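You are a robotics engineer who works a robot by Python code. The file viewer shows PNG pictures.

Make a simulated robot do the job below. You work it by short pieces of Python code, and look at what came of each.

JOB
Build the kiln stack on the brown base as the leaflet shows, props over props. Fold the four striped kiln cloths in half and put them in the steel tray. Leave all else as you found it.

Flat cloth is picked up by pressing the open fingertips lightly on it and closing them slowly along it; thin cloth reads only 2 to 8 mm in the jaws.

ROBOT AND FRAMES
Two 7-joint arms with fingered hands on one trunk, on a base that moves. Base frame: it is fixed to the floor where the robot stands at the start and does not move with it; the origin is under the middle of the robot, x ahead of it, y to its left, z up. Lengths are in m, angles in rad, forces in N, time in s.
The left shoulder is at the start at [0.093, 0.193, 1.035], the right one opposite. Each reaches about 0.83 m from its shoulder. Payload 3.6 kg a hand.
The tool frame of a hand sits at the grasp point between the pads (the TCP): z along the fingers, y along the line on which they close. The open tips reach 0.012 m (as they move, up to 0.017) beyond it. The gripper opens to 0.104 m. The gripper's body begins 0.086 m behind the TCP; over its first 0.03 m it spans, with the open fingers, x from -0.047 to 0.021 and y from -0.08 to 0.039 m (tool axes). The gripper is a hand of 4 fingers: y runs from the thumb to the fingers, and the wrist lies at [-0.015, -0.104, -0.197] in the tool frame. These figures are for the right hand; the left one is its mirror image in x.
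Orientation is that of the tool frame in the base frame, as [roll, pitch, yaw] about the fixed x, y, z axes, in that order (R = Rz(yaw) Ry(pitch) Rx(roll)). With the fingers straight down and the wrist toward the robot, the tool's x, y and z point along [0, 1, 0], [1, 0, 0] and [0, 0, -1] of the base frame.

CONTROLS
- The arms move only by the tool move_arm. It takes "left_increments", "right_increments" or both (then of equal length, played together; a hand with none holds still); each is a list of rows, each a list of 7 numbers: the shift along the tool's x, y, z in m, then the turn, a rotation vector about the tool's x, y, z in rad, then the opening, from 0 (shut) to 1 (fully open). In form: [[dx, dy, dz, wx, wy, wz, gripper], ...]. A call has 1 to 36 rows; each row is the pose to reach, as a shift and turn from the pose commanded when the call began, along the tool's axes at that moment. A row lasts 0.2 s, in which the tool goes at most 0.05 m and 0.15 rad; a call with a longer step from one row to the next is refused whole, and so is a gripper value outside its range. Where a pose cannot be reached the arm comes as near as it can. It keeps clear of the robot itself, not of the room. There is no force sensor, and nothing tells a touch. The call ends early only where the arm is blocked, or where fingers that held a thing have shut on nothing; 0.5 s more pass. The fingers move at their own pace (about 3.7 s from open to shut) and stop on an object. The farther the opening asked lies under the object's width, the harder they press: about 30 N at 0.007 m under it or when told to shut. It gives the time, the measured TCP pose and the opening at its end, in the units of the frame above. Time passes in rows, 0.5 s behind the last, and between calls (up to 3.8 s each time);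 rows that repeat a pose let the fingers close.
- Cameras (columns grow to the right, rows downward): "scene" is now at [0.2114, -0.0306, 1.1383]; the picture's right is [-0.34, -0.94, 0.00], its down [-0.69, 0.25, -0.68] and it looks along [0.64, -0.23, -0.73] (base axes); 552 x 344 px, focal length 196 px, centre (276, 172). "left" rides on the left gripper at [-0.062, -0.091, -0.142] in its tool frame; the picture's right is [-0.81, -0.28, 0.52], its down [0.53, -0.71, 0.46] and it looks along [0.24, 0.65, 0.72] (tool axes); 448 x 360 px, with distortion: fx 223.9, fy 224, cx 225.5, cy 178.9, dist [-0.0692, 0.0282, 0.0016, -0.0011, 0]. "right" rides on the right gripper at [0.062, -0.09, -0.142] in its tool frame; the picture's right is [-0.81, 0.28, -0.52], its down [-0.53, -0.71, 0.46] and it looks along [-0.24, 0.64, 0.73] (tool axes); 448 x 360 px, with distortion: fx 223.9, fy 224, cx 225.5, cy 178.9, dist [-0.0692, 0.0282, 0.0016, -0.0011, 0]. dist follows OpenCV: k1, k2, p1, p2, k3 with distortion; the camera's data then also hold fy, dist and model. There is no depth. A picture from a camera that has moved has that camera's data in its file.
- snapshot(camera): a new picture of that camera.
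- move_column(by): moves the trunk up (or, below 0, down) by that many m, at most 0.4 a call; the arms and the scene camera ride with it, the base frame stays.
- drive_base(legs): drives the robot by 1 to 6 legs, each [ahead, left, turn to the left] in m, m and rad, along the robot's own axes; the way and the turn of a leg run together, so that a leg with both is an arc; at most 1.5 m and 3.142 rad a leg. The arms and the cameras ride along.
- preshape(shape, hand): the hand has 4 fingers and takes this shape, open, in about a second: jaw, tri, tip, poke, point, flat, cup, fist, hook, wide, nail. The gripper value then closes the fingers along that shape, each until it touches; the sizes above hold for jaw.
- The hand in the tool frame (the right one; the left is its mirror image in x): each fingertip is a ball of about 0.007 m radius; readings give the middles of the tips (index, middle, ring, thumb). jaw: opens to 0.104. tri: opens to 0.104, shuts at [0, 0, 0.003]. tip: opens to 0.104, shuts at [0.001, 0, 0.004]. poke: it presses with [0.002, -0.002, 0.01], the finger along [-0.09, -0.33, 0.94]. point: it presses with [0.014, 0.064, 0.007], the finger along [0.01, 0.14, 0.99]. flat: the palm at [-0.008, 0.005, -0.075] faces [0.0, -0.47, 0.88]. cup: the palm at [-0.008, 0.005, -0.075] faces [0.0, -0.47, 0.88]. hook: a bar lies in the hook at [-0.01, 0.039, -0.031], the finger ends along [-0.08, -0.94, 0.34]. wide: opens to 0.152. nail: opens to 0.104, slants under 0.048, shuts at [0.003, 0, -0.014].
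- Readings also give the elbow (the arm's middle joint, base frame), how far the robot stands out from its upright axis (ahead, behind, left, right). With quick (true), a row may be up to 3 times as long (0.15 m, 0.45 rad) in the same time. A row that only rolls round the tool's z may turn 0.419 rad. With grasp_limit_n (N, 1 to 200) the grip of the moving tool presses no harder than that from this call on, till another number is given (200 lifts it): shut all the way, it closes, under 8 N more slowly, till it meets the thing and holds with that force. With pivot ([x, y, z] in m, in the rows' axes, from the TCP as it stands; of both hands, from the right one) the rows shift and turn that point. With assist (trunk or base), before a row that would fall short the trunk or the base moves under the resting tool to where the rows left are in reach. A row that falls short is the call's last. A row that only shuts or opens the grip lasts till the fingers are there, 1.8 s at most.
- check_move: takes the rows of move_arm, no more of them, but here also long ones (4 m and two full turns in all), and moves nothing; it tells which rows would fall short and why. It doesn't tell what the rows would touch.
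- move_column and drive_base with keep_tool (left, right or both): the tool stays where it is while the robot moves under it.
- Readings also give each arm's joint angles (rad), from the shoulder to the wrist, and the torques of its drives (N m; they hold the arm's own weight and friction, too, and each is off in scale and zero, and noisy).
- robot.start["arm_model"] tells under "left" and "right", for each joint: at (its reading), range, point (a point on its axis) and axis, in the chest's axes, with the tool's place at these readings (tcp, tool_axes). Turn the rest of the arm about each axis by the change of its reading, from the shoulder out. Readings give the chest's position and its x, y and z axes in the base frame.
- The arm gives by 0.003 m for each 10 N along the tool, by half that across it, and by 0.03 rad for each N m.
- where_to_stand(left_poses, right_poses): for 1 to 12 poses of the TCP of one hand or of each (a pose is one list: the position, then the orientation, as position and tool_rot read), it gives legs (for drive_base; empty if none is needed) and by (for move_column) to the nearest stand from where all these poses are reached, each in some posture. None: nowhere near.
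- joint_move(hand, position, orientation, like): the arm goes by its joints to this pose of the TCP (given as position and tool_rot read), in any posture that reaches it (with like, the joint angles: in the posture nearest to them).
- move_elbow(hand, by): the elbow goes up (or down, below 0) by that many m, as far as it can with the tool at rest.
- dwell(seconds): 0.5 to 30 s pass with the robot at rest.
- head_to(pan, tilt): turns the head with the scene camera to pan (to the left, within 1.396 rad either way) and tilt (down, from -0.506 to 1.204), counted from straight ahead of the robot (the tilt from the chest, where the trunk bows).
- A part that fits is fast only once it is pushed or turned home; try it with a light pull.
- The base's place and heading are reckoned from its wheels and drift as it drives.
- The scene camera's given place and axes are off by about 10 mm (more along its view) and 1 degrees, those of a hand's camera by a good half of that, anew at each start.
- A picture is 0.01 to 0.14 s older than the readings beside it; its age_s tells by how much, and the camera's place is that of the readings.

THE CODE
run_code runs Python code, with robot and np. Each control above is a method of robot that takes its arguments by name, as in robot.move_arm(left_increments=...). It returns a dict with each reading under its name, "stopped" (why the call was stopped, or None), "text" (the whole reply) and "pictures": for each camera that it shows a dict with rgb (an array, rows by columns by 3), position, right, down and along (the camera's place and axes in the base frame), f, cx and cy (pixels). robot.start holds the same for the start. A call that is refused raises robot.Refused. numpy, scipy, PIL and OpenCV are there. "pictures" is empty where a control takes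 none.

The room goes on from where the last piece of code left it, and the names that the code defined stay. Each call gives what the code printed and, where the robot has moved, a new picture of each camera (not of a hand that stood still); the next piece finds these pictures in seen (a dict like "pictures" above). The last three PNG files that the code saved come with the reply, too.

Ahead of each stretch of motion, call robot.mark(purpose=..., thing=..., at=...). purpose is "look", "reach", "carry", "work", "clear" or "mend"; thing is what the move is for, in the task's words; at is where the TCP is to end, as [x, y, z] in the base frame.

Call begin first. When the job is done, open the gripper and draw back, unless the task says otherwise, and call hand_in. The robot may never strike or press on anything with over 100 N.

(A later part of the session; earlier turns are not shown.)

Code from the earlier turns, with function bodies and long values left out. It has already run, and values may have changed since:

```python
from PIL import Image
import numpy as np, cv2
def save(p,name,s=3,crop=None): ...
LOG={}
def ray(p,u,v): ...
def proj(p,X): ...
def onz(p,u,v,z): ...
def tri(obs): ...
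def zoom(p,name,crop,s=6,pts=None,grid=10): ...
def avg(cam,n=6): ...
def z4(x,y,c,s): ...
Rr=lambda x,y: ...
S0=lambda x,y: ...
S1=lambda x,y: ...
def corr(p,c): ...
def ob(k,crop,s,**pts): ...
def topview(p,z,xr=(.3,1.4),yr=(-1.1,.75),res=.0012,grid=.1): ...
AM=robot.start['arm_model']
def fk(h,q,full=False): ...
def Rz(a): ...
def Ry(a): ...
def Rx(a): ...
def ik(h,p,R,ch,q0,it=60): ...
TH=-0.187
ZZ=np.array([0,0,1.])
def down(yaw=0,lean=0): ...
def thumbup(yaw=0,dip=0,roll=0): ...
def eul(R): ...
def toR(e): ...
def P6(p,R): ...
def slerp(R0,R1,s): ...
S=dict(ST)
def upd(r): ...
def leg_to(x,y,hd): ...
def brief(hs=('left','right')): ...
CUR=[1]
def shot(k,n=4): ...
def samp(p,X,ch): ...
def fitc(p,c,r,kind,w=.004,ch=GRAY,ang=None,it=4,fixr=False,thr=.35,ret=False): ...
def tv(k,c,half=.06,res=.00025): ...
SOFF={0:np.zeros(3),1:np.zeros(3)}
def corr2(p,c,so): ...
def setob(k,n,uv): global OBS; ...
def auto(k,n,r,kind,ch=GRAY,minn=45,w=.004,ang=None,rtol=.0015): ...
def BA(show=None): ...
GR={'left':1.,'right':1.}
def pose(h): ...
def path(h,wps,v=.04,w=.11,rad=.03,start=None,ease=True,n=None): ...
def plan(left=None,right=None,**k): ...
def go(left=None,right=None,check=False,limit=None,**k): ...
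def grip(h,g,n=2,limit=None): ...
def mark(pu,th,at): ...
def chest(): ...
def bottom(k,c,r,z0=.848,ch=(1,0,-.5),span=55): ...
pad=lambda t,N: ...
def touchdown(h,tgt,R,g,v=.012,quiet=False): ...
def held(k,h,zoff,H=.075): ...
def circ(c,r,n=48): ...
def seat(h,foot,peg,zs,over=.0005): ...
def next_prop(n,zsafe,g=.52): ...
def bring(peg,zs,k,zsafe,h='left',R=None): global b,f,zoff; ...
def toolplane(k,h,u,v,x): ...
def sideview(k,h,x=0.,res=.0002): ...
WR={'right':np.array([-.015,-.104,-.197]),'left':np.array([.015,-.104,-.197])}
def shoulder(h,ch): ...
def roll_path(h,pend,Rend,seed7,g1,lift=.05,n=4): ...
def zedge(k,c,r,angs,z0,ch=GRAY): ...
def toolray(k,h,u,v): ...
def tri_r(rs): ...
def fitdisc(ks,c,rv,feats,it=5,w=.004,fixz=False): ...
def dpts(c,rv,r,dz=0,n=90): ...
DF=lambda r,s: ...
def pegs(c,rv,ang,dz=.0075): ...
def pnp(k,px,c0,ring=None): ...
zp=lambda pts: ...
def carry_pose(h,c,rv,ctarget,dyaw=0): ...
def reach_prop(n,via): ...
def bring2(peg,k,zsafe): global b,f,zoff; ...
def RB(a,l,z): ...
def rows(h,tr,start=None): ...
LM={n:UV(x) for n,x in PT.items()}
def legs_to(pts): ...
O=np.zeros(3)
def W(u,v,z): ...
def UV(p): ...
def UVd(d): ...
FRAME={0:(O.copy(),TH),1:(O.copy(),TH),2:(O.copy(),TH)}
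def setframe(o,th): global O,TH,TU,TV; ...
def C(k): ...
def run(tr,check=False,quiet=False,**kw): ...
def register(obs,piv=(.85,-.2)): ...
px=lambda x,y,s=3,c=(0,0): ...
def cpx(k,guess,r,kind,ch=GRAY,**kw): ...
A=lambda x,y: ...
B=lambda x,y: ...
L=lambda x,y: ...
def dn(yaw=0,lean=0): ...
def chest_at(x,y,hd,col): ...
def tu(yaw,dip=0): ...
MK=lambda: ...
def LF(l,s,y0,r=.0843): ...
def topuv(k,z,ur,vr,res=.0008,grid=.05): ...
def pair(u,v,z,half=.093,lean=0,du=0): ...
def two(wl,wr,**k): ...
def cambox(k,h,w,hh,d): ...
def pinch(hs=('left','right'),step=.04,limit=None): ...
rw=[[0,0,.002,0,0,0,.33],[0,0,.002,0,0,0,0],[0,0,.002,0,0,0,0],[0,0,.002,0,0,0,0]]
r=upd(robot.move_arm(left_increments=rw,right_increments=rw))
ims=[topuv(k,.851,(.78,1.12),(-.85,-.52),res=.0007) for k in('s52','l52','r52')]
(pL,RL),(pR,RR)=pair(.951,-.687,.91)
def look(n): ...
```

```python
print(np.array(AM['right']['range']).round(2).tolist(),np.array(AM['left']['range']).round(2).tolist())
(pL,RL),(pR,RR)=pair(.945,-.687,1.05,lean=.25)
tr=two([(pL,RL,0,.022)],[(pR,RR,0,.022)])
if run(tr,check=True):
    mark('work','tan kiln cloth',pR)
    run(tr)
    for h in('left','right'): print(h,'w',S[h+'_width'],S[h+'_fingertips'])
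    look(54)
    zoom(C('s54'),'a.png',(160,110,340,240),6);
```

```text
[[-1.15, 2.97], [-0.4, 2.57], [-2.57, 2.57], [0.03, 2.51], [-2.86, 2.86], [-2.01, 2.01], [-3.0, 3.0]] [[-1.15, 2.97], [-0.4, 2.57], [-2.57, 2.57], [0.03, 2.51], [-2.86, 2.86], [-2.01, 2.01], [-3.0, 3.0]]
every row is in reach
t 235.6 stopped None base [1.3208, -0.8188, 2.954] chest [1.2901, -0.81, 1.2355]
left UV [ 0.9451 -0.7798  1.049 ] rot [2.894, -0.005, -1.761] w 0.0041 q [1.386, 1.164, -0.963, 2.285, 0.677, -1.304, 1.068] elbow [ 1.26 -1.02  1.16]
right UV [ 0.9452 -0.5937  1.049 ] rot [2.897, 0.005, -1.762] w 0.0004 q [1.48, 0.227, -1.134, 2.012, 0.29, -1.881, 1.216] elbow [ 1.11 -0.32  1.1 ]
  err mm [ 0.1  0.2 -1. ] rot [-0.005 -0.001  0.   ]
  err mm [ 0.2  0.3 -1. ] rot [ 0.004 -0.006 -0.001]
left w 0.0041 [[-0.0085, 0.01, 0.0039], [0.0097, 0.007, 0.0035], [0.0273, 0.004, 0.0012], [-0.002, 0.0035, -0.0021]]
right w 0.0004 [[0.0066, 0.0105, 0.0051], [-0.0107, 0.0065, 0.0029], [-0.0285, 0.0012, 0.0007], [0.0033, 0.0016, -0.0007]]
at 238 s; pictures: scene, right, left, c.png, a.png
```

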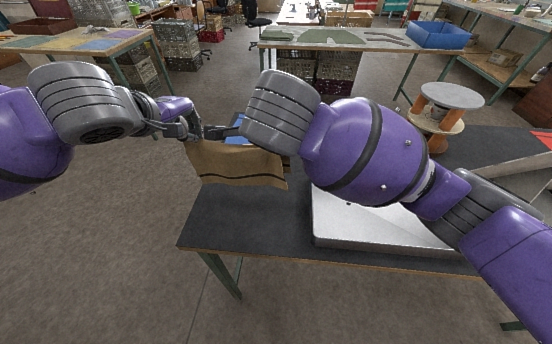

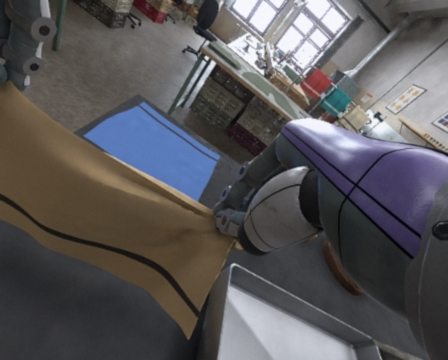

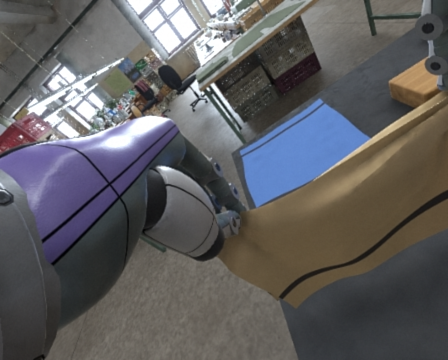

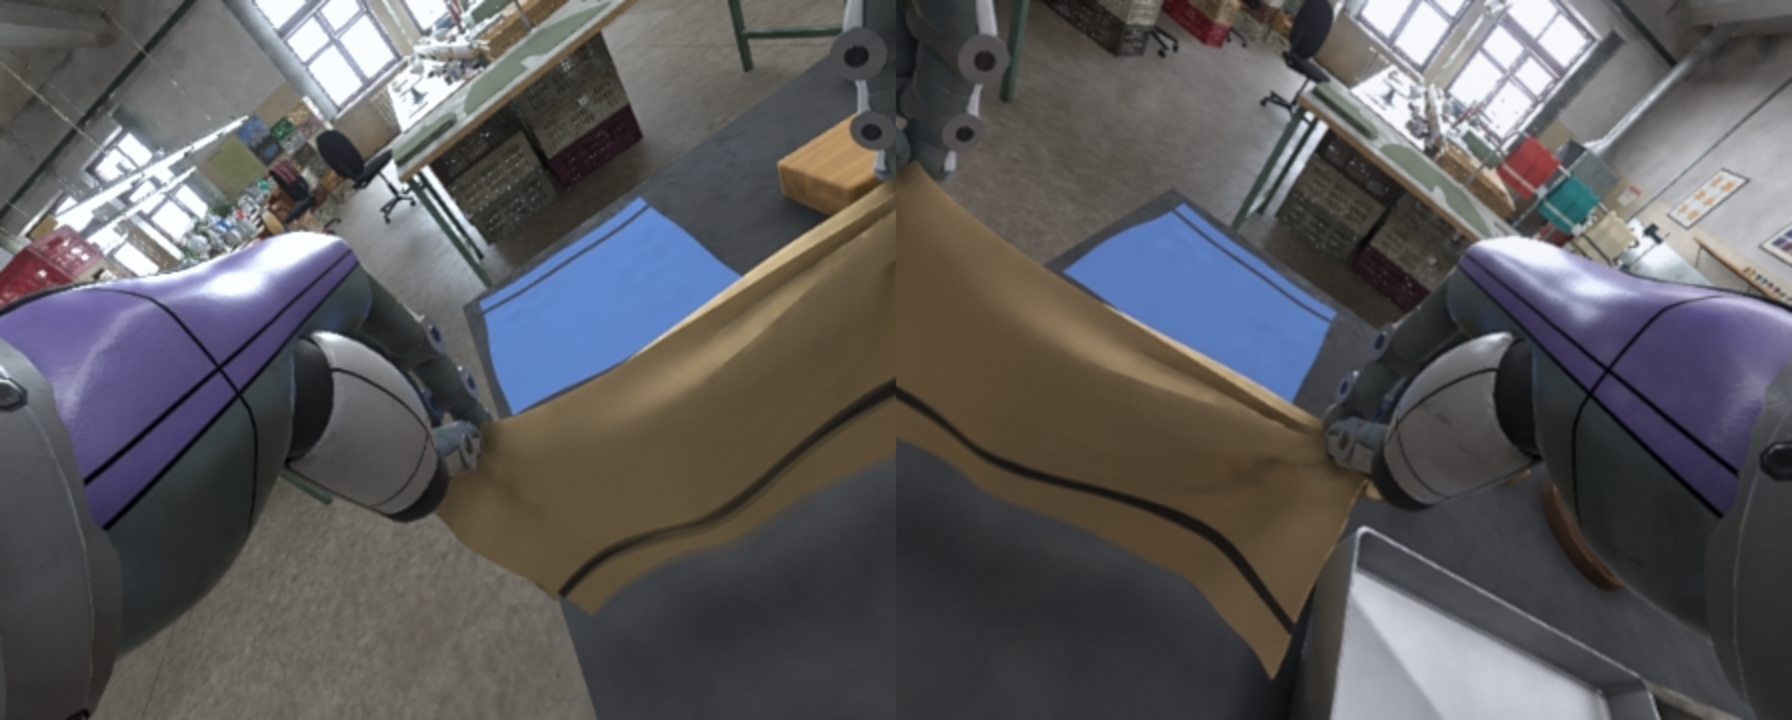

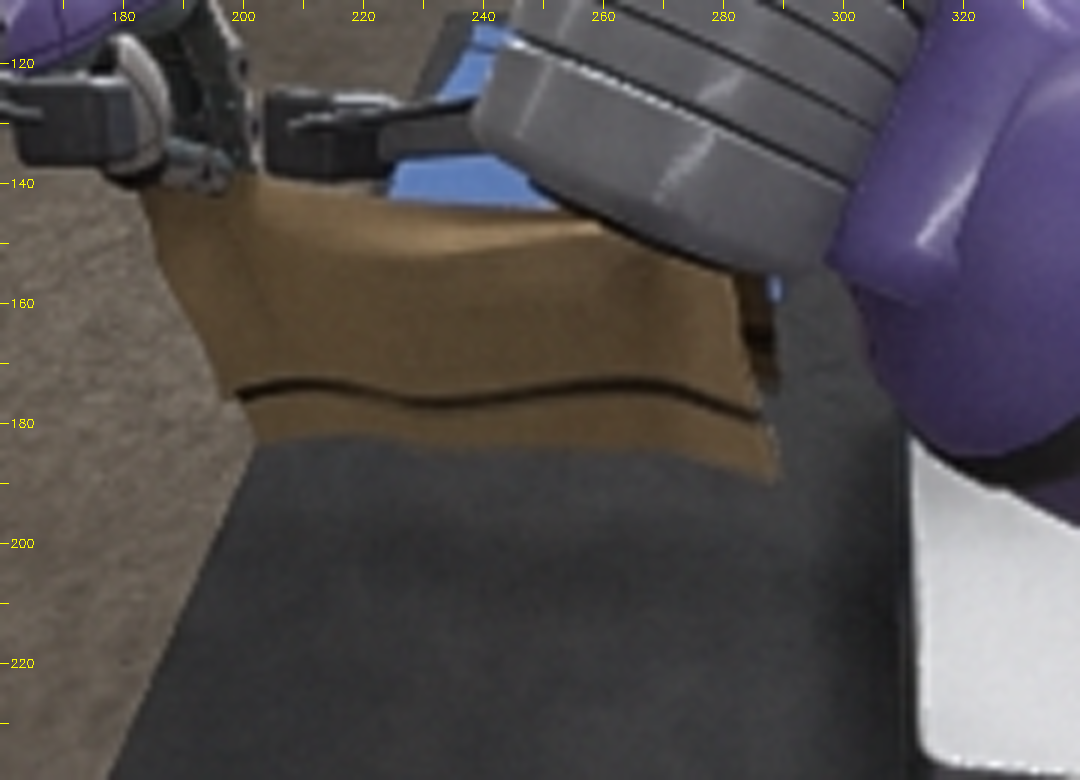

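```python
a=tri([(C('l54'),297,306.5),(C('s54'),201.2,184.2)]);print(a)
b=tri([(C('r54'),188,339.5),(C('s54'),289.5,189.7)]);print(b)
im=topuv('s50',.903,(.8,1.15),(-.56,-.08),res=.0005);im2=topuv('s50',.853,(.8,1.15),(-.56,-.08),res=.0005);Image.fromarray(np.hstack([im,im2])).save('b.png')
```

```text
(array([ 0.8066, -0.959 ,  0.9157]), [array([-1.3,  3.1]), array([ 1.2, -0.6])])
(array([ 0.8813, -0.7378,  0.9571]), [array([ 2.3, -1.5]), array([-0.6,  0.7])])
at 238 s; pictures: b.png
```

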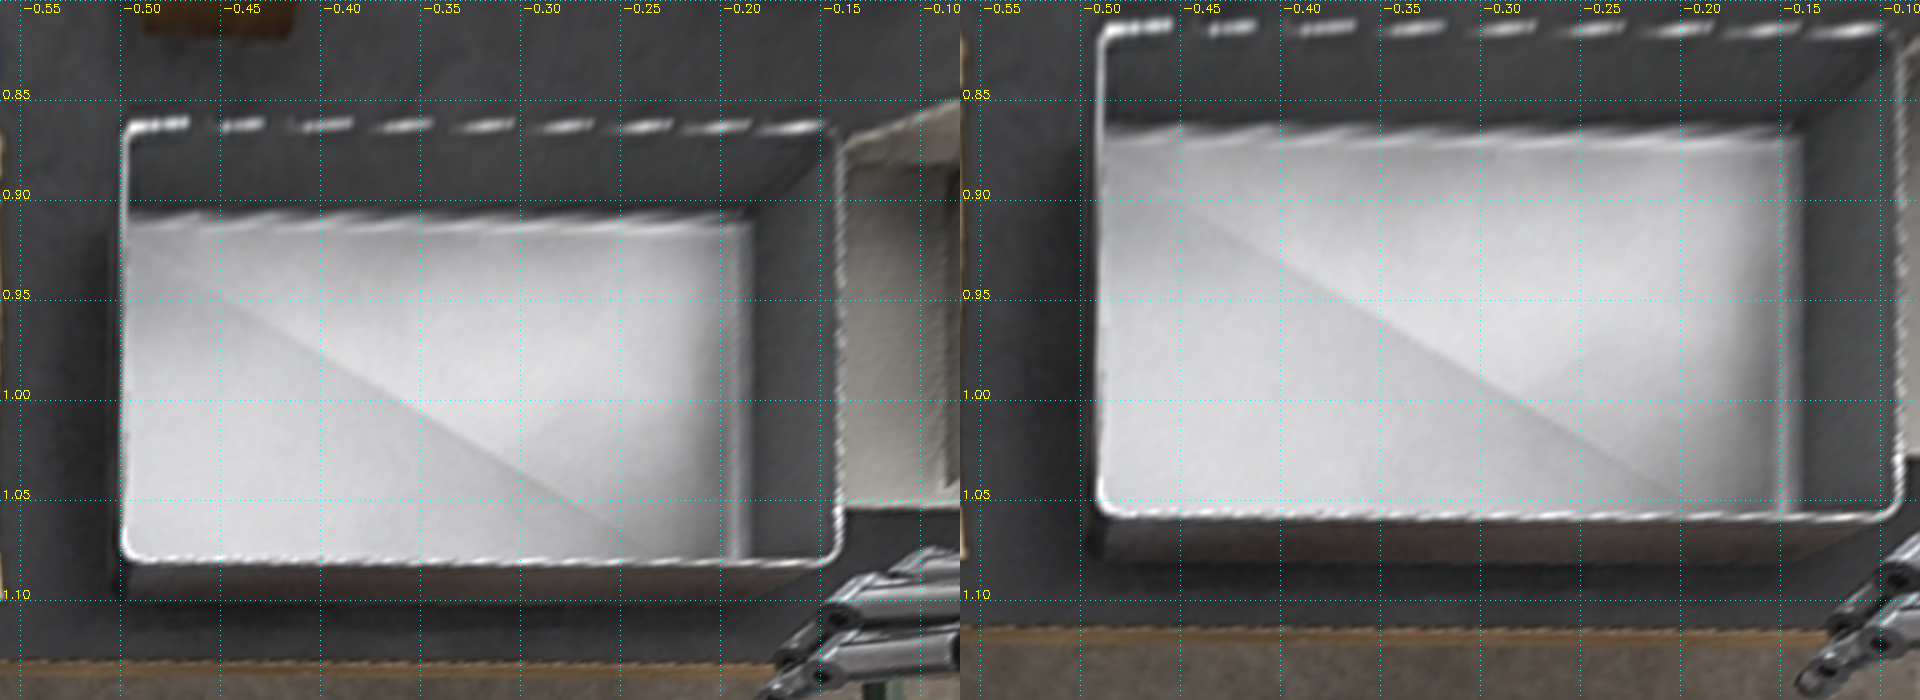

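```python
p=C('r54');pp,RR=pose('right')
for nm,(x,y) in {'tip':(1335,440),'last knuckle':(1350,465),'black low':(1410,508),'white bottom':(1470,495),'base':(1530,468)}.items():
    o,d=ray(p,(x-896)/2,y/2);o=RR.T@(o-pp);d=RR.T@d
    print(nm,[(o+d*(x0-o[0])/d[0]).round(3).tolist() for x0 in(0,-.01)])
def lay(vc,zf=.885,uf=1.012,half=.093,top=True):
    pts=[(.83,1.05,.3,.04)]*top+[(.825,.995,.35,.022),(.90,.965,.35,.022),(.975,.92,.3,.02),(uf,zf,.2,.015)]
    wl=[];wr=[]
    for u,z,le,sp in pts:
        (a,Ra),(b,Rb)=pair(u,vc,z,half,le);wl.append((a,Ra,0,sp));wr.append((b,Rb,0,sp))
    return wl,wr
wl,wr=lay(-.34)
tr=two(wl,wr);print(len(tr['left']));run(tr,check=True)
def armgap(h,t,obst):
    q=np.array(S[h+'_joint angles']);ch=chest();out=[]
    for p,R,g in t:
        q,e,el=ik(h,p,R,ch,q);w=p+R@WR[h]
        seg=np.vstack([np.linspace(p,w,8),np.linspace(w,el,8)])
        out.append((np.linalg.norm(seg[:,None]-obst[None],axis=2).min().round(3),round(e,4),UV(el).round(2).tolist()))
    return out
LEAF=np.array([W(u,v,z) for v in np.linspace(-.117,.305,15) for u,z in np.linspace((.838,.85),(.987,1.113),12)])
for x in armgap('right',tr['right'],LEAF)[::3]: print(x)
```

```text
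tip [[0.0, 0.012, 0.021], [-0.01, 0.027, 0.046]]
last knuckle [[0.0, -0.009, -0.003], [-0.01, 0.004, 0.019]]
black low [[0.0, -0.037, -0.047], [-0.01, -0.028, -0.032]]
white bottom [[0.0, -0.039, -0.07], [-0.01, -0.031, -0.058]]
base [[0.0, -0.037, -0.087], [-0.01, -0.029, -0.078]]
25
every row is in reach
(np.float64(0.214), np.float64(0.0), [1.09, -0.28, 1.21])
(np.float64(0.196), np.float64(0.0), [1.14, -0.18, 1.22])
(np.float64(0.197), np.float64(0.0), [1.2, -0.12, 1.22])
(np.float64(0.144), np.float64(0.0), [1.24, -0.09, 1.22])
(np.float64(0.112), np.float64(0.0), [1.25, -0.09, 1.19])
(np.float64(0.125), np.float64(0.0), [1.29, -0.07, 1.19])
(np.float64(0.14), np.float64(0.0), [1.32, -0.06, 1.19])
(np.float64(0.167), np.float64(0.0), [1.34, -0.06, 1.19])
(np.float64(0.187), np.float64(0.0), [1.34, -0.05, 1.19])
at 238 s; pictures: scene
```

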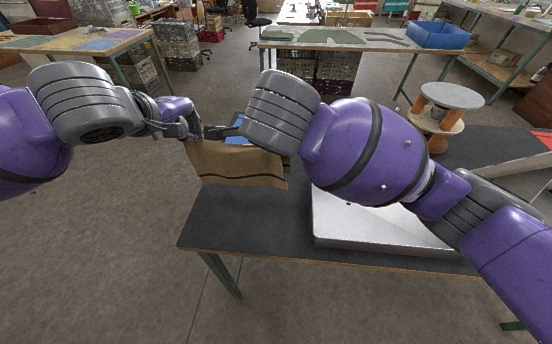

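```python
wl,wr=lay(-.34)
mark('carry','tan kiln cloth',wr[-1][0])
run(two(wl[:3],wr[:3]))
for h in('left','right'): print(h,'w',S[h+'_width'])
look(55)
zoom(C('s55'),'a.png',(260,110,500,270),5);
```

```text
t 241.6 stopped None base [1.3208, -0.8188, 2.954] chest [1.2897, -0.81, 1.2348]
left UV [ 0.9002 -0.4332  0.9661] rot [2.794, 0.003, -1.762] w 0.0041 q [1.468, 0.045, -1.389, 1.618, 0.091, -1.585, 1.391] elbow [ 1.12 -0.73  1.08]
right UV [ 0.8985 -0.2477  0.9645] rot [2.789, 0.0, -1.756] w 0.0 q [0.941, 1.21, -0.749, 2.011, 0.454, -0.831, 0.974] elbow [ 1.31 -0.08  1.13]
  err mm [ 0.2 -0.2  1.1] rot [ 0.002 -0.003 -0.001]
  err mm [-1.5 -0.7 -0.5] rot [0.    0.003 0.005]
left w 0.0041
right w 0.0
at 242 s; pictures: scene, right, left, c.png, a.png
```

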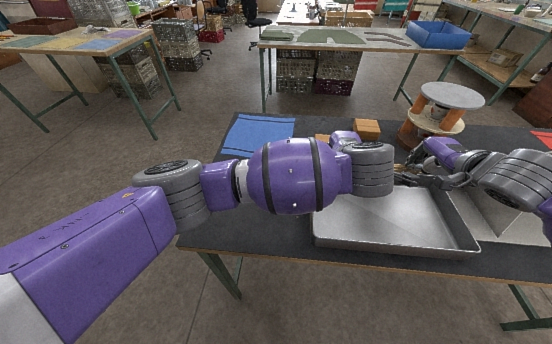

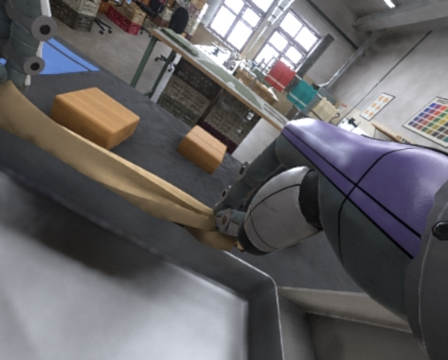

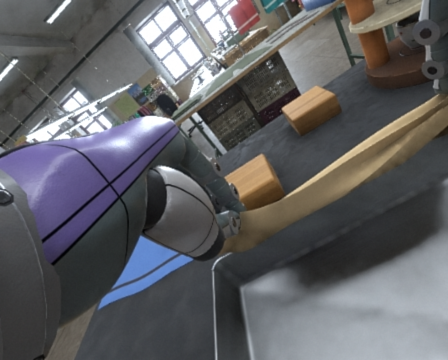

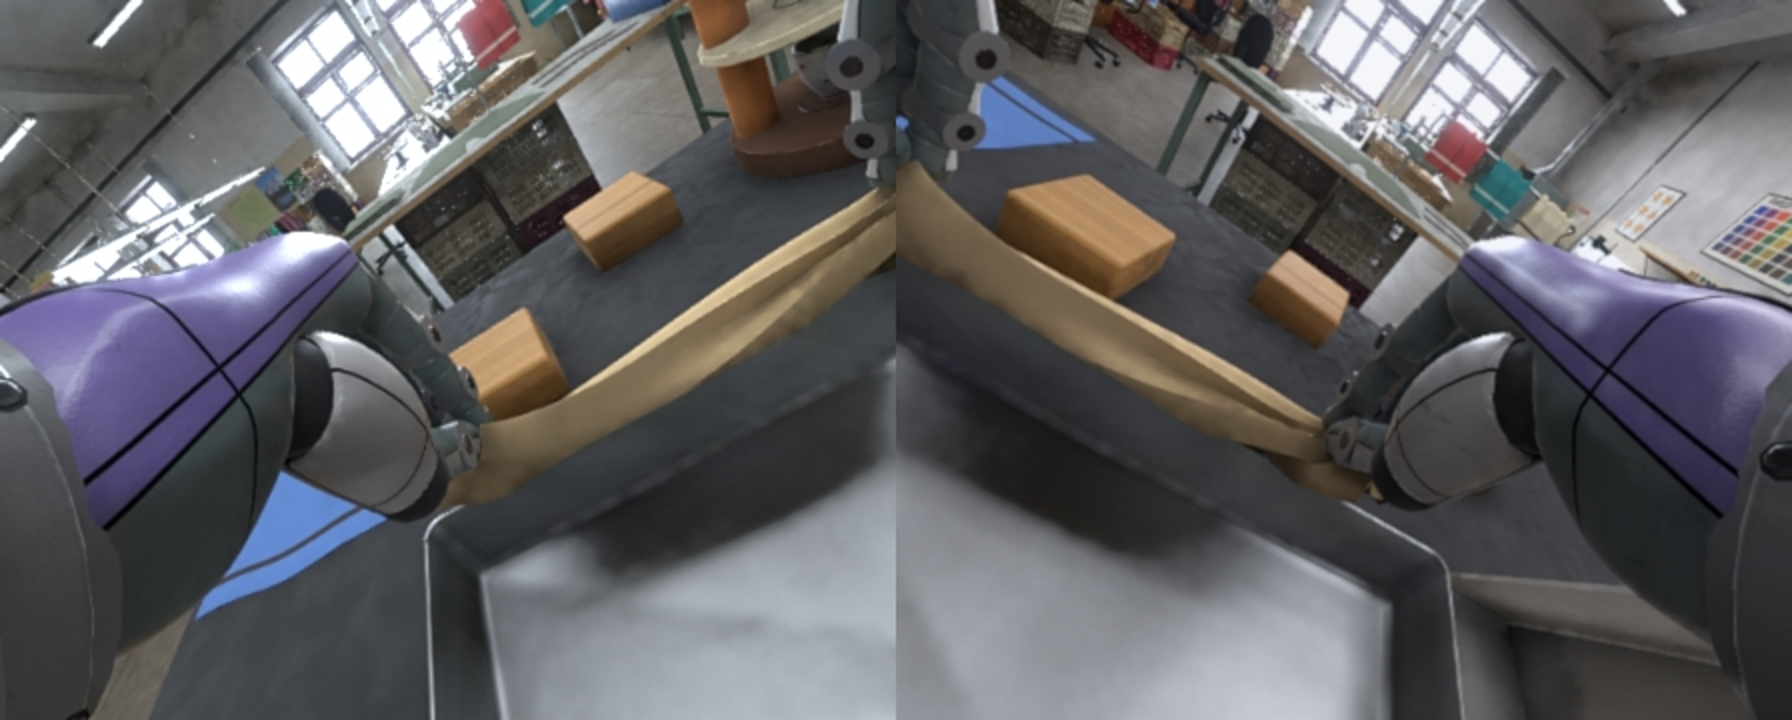

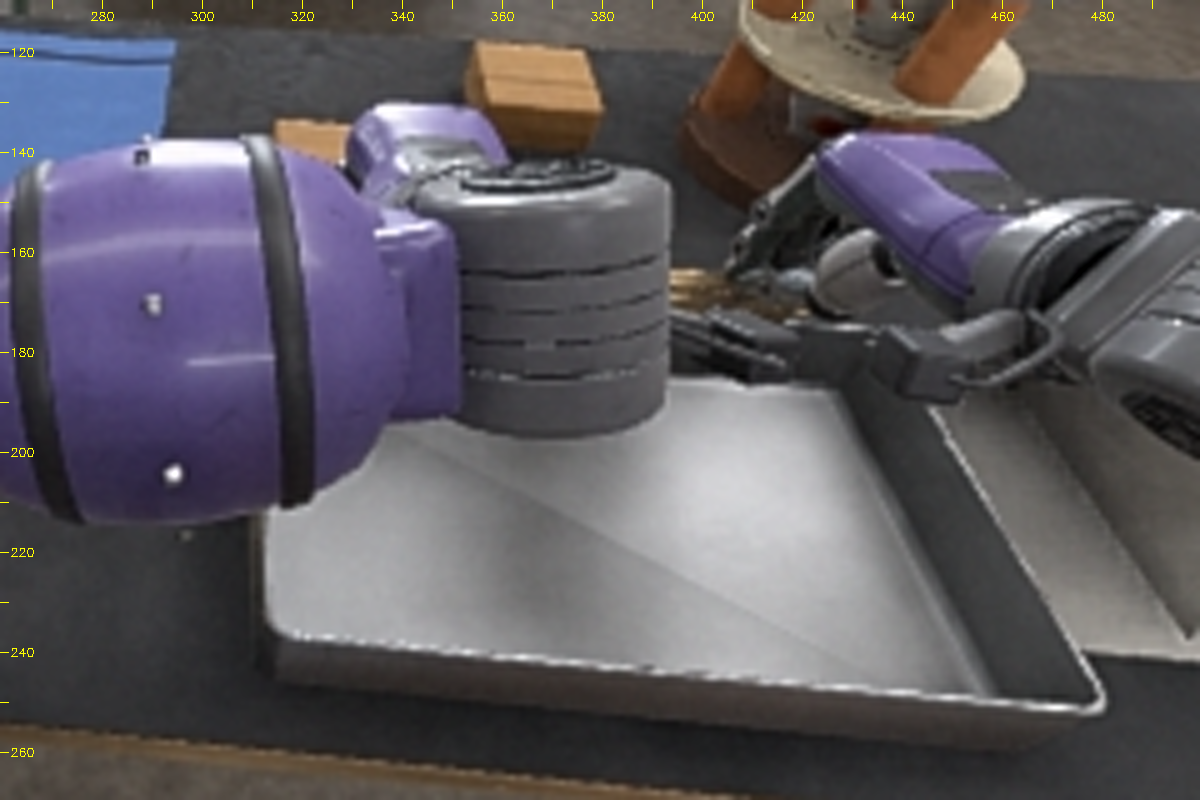

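```python
run(two(wl[3:],wr[3:]))
for h in('left','right'): print(h,'w',S[h+'_width'])
look(56)
zoom(C('s56'),'a.png',(260,130,500,290),5);
```

```text
t 244.0 stopped None base [1.3208, -0.8188, 2.954] chest [1.29, -0.81, 1.2354]
left UV [ 1.0121 -0.4327  0.8852] rot [2.941, 0.0, -1.759] w 0.0041 q [1.274, 0.059, -1.504, 1.798, 0.042, -1.744, 1.511] elbow [ 1.15 -0.74  1.03]
right UV [ 1.012  -0.2472  0.8852] rot [2.937, -0.005, -1.762] w 0.0 q [0.595, 1.408, -0.766, 2.213, 0.218, -0.784, 1.302] elbow [ 1.36 -0.06  1.16]
  err mm [0.1 0.3 0.2] rot [0.    0.001 0.002]
  err mm [-0.  -0.2  0.2] rot [-0.004  0.005 -0.001]
left w 0.0041
right w 0.0
at 244 s; pictures: scene, right, left, c.png, a.png
```

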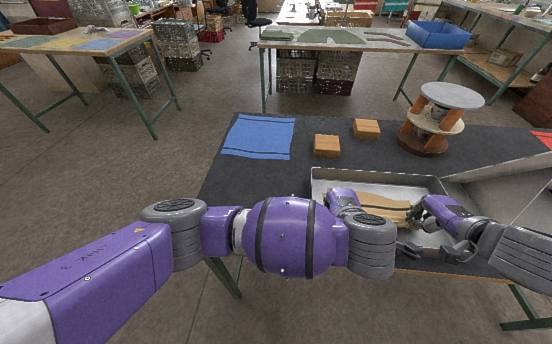

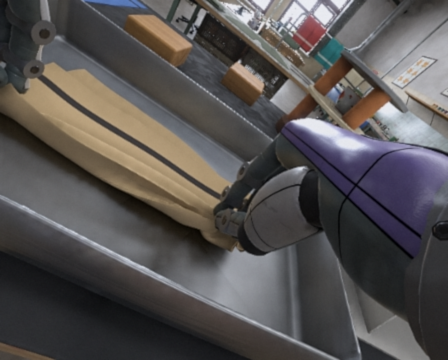

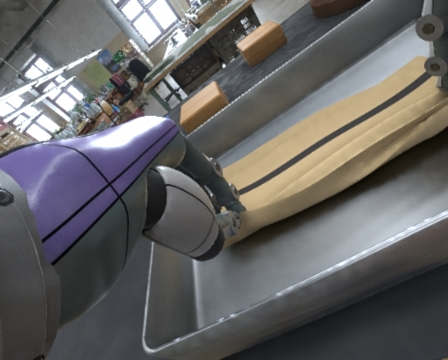

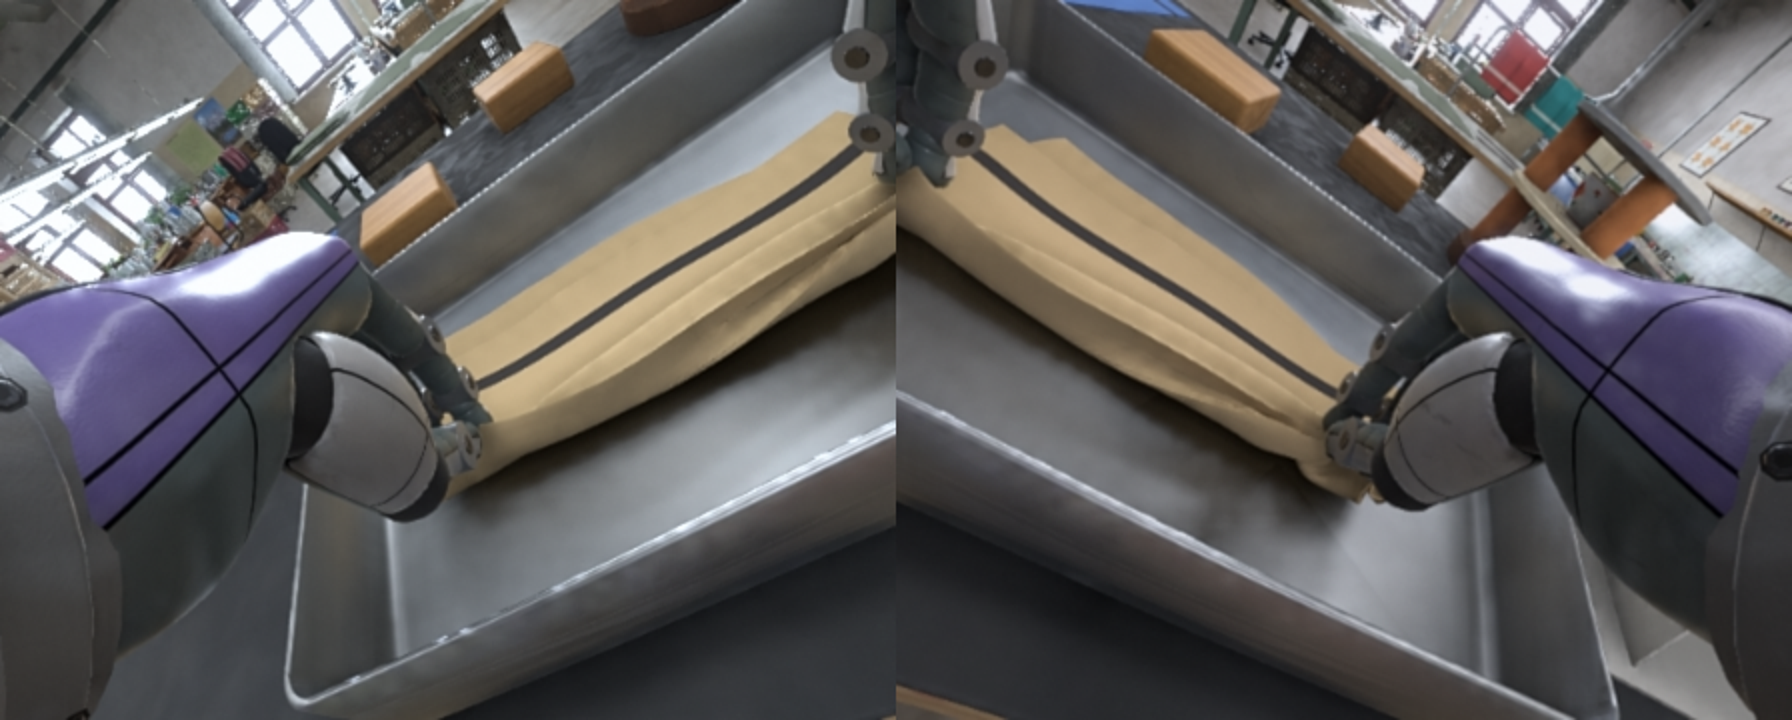

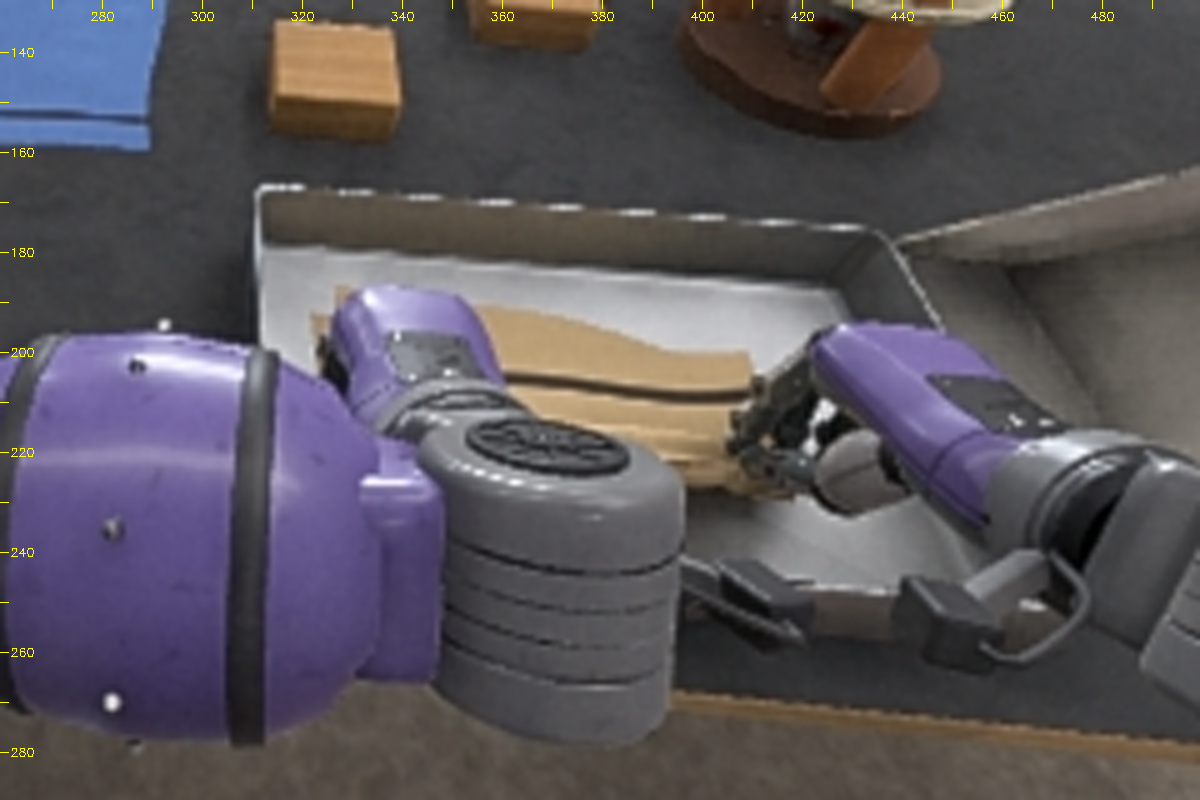

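```python
ims=[topuv(k,.857,(.84,1.1),(-.52,-.13),res=.0006) for k in('s56','l56','r56')]
Image.fromarray(np.hstack(ims)).save('b.png')
```

```text
at 244 s; pictures: b.png
```

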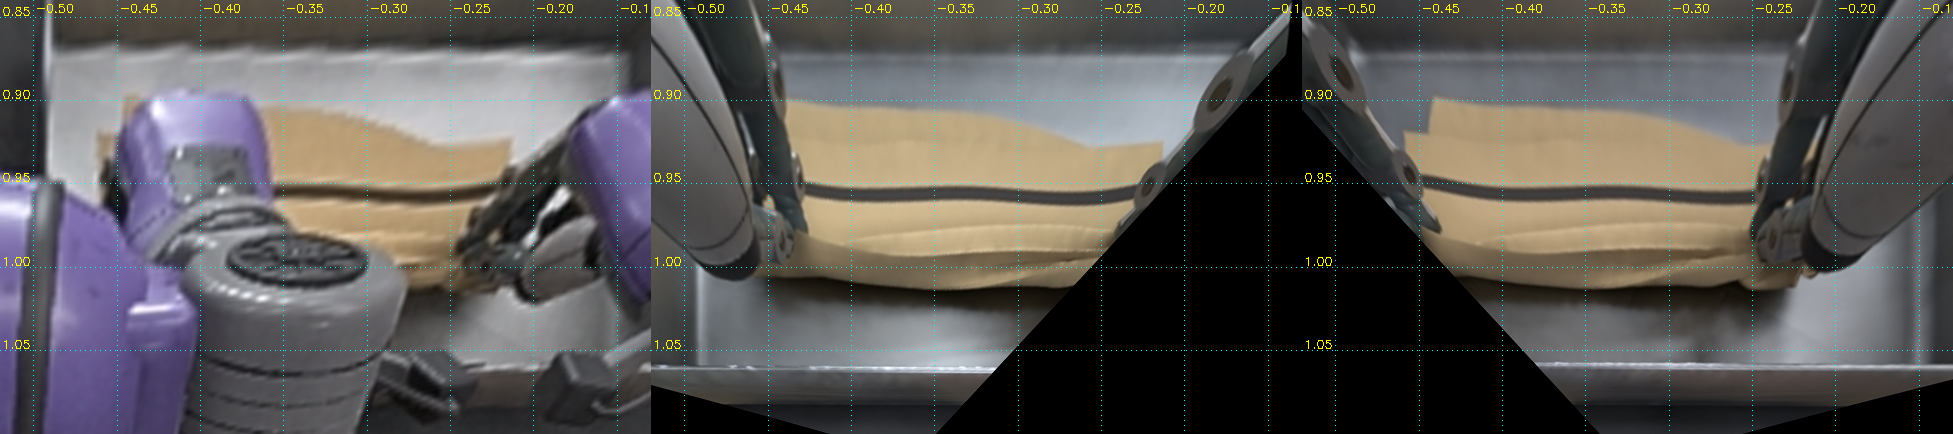

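```python
(a,Ra),(b,Rb)=pair(1.016,-.34,.886,lean=.2)
mark('clear','tan kiln cloth',b+ZZ*.08)
grip(['left','right'],.36,n=1)
(a1,Ra),(b1,Rb)=pair(1.008,-.34,.95,lean=.2)
run(two([(a1,Ra,.45,.025)],[(b1,Rb,.45,.025)]))
look(57)
ims=[topuv(k,.858,(.84,1.1),(-.52,-.13),res=.0006) for k in('s57','l57','r57')]
Image.fromarray(np.hstack(ims)).save('b.png')
```

```text
left w 0.0385 tips [[-0.0066, 0.0266, 0.0034], [0.0113, 0.026, 0.0047], [0.0273, 0.0262, 0.0002], [0.0, -0.0269, 0.0031]] None
right w 0.0377 tips [[0.0062, 0.0262, 0.0041], [-0.0109, 0.0261, 0.0035], [-0.0268, 0.0254, -0.0001], [0.0003, -0.0273, 0.003]] None
t 246.7 stopped None base [1.3208, -0.8188, 2.954] chest [1.2899, -0.81, 1.2352]
left UV [ 1.0079 -0.4328  0.9498] rot [2.941, 0.0, -1.761] w 0.0466 q [1.361, 0.035, -1.407, 1.887, 0.134, -1.871, 1.445] elbow [ 1.13 -0.73  1.06]
right UV [ 1.0082 -0.2474  0.9501] rot [2.944, 0.005, -1.764] w 0.0462 q [0.702, 1.51, -0.689, 2.316, 0.464, -0.862, 1.203] elbow [ 1.36 -0.05  1.2 ]
  err mm [-0.1  0.2 -0.2] rot [0.    0.001 0.   ]
  err mm [ 0.2 -0.4  0.1] rot [ 0.004 -0.003 -0.003]
at 247 s; pictures: scene, right, left, c.png, b.png
```

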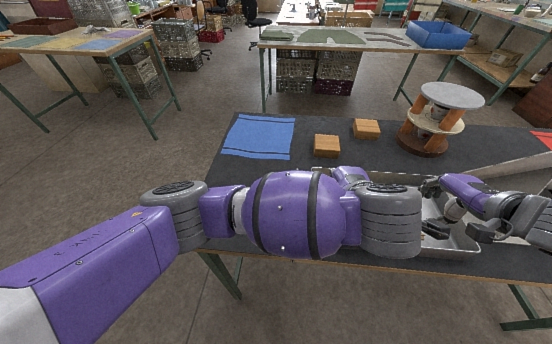

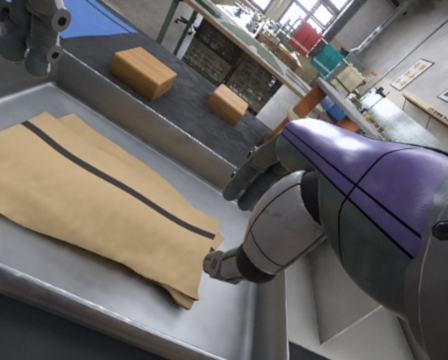

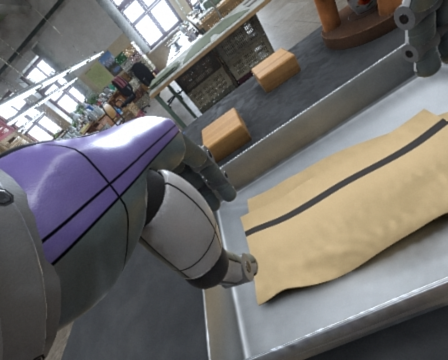

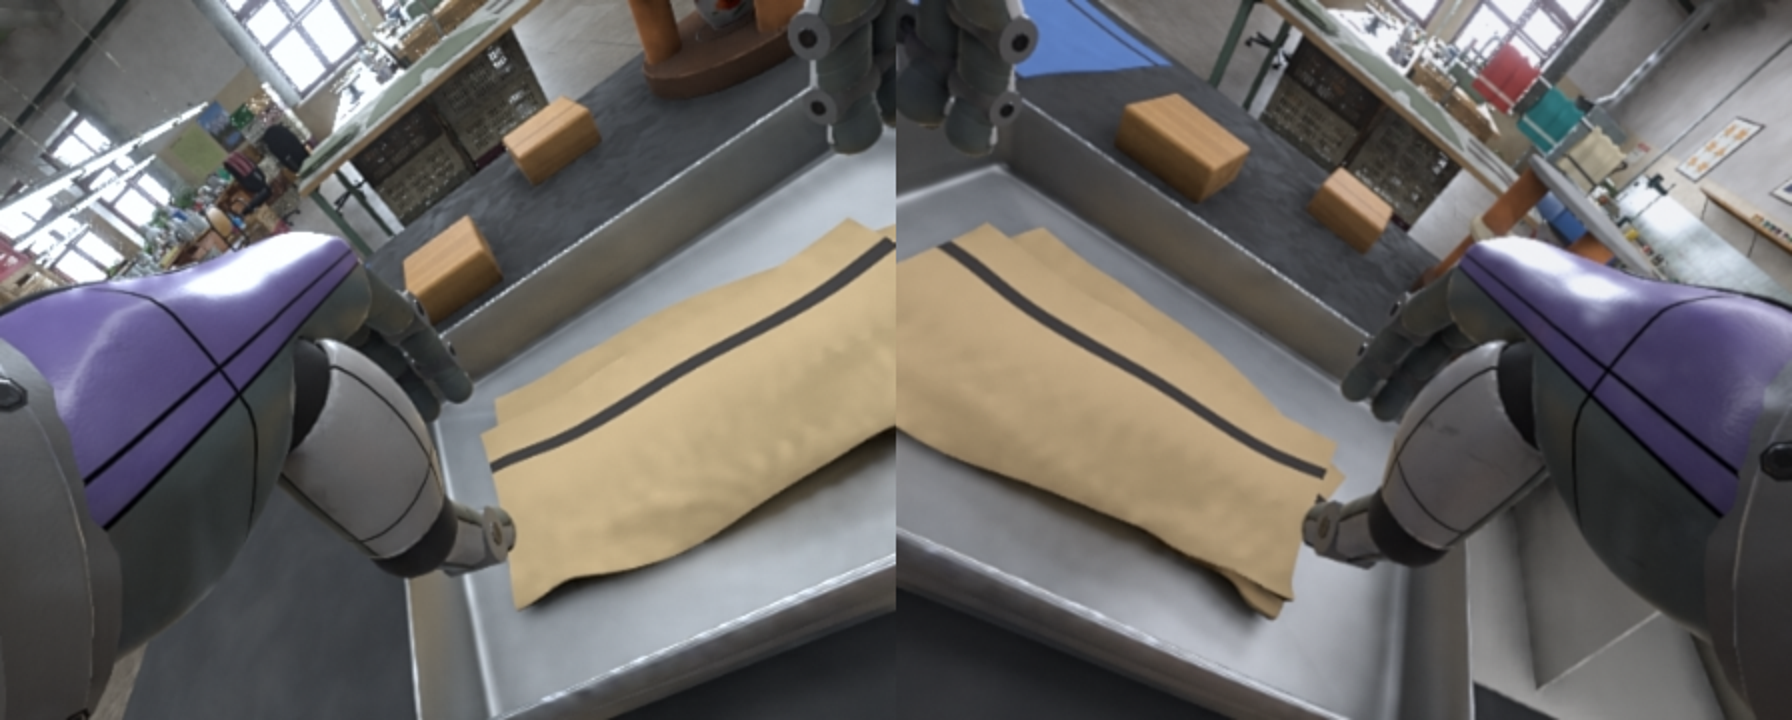

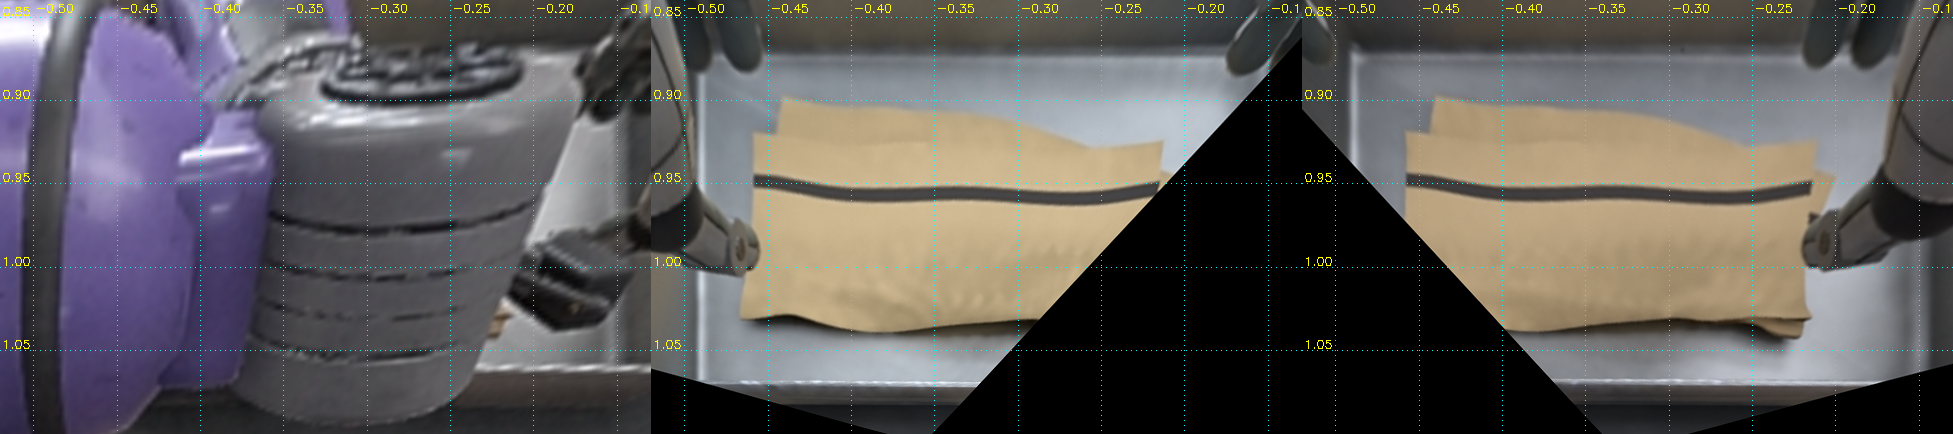

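```python
def stand(u,v,via=()):
    r=upd(robot.drive_base(legs=legs_to([(a,b,np.pi) for a,b in via]+[(u,v,np.pi)])))
    CUR[0]=max(FRAME)+1;FRAME[CUR[0]]=(O.copy(),TH)
    x,y,h=S['robot x, y, heading'];print('base UV',UV([x,y,0]).round(3),'hd',round((h-TH-np.pi+np.pi)%(2*np.pi)-np.pi,4),r['stopped'])
print(FRAME.keys(),CUR,SOFF, LM.keys())
mark('reach','blue kiln cloth',W(.652,-.591,.857))
stand(1.325,-.66)
brief()
look(58)
zoom(C('s58'),'a.png',(0,0,552,344),2)
ims=[topuv(k,.851,(.47,.85),(-.87,-.5),res=.0007) for k in('s50','s58','r58')]
Image.fromarray(np.hstack(ims)).save('b.png')
```

```text
dict_keys([0, 1, 2, 3, 4, 5]) [5] {0: array([-0.0003, -0.0001,  0.0012]), 1: array([0., 0., 0.]), 2: array([0., 0., 0.]), 3: array([0., 0., 0.])} dict_keys(['fa', 'g1', 'g2', 'g3', 'h1', 'h2', 'h3', 'lbl', 'lbr', 'ltl', 'ltr', 'pA', 'pB', 'pC', 'pD', 'pE', 'ring', 'ring2', 'c1', 'c2', 'grey', 'pF', 'uh1', 'uh2', 'uh3', 'CS', 't1', 't3', 'lid'])
base UV [ 1.333 -0.655  0.   ] hd -0.0043 None
t 248.6 stopped None base [1.1925, -0.8944, 2.947] chest [1.1532, -0.8871, 1.2352]
left UV [ 0.8888 -0.5337  0.9495] rot [2.941, 0.0, -1.763] w 0.0466 q [1.361, 0.035, -1.407, 1.887, 0.133, -1.871, 1.445] elbow [ 1.01 -0.83  1.06]
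right UV [ 0.8894 -0.348   0.9498] rot [2.946, 0.005, -1.765] w 0.0462 q [0.702, 1.51, -0.689, 2.316, 0.464, -0.862, 1.203] elbow [ 1.24 -0.15  1.2 ]
at 249 s; pictures: scene, right, left, c.png, a.png, b.png
```

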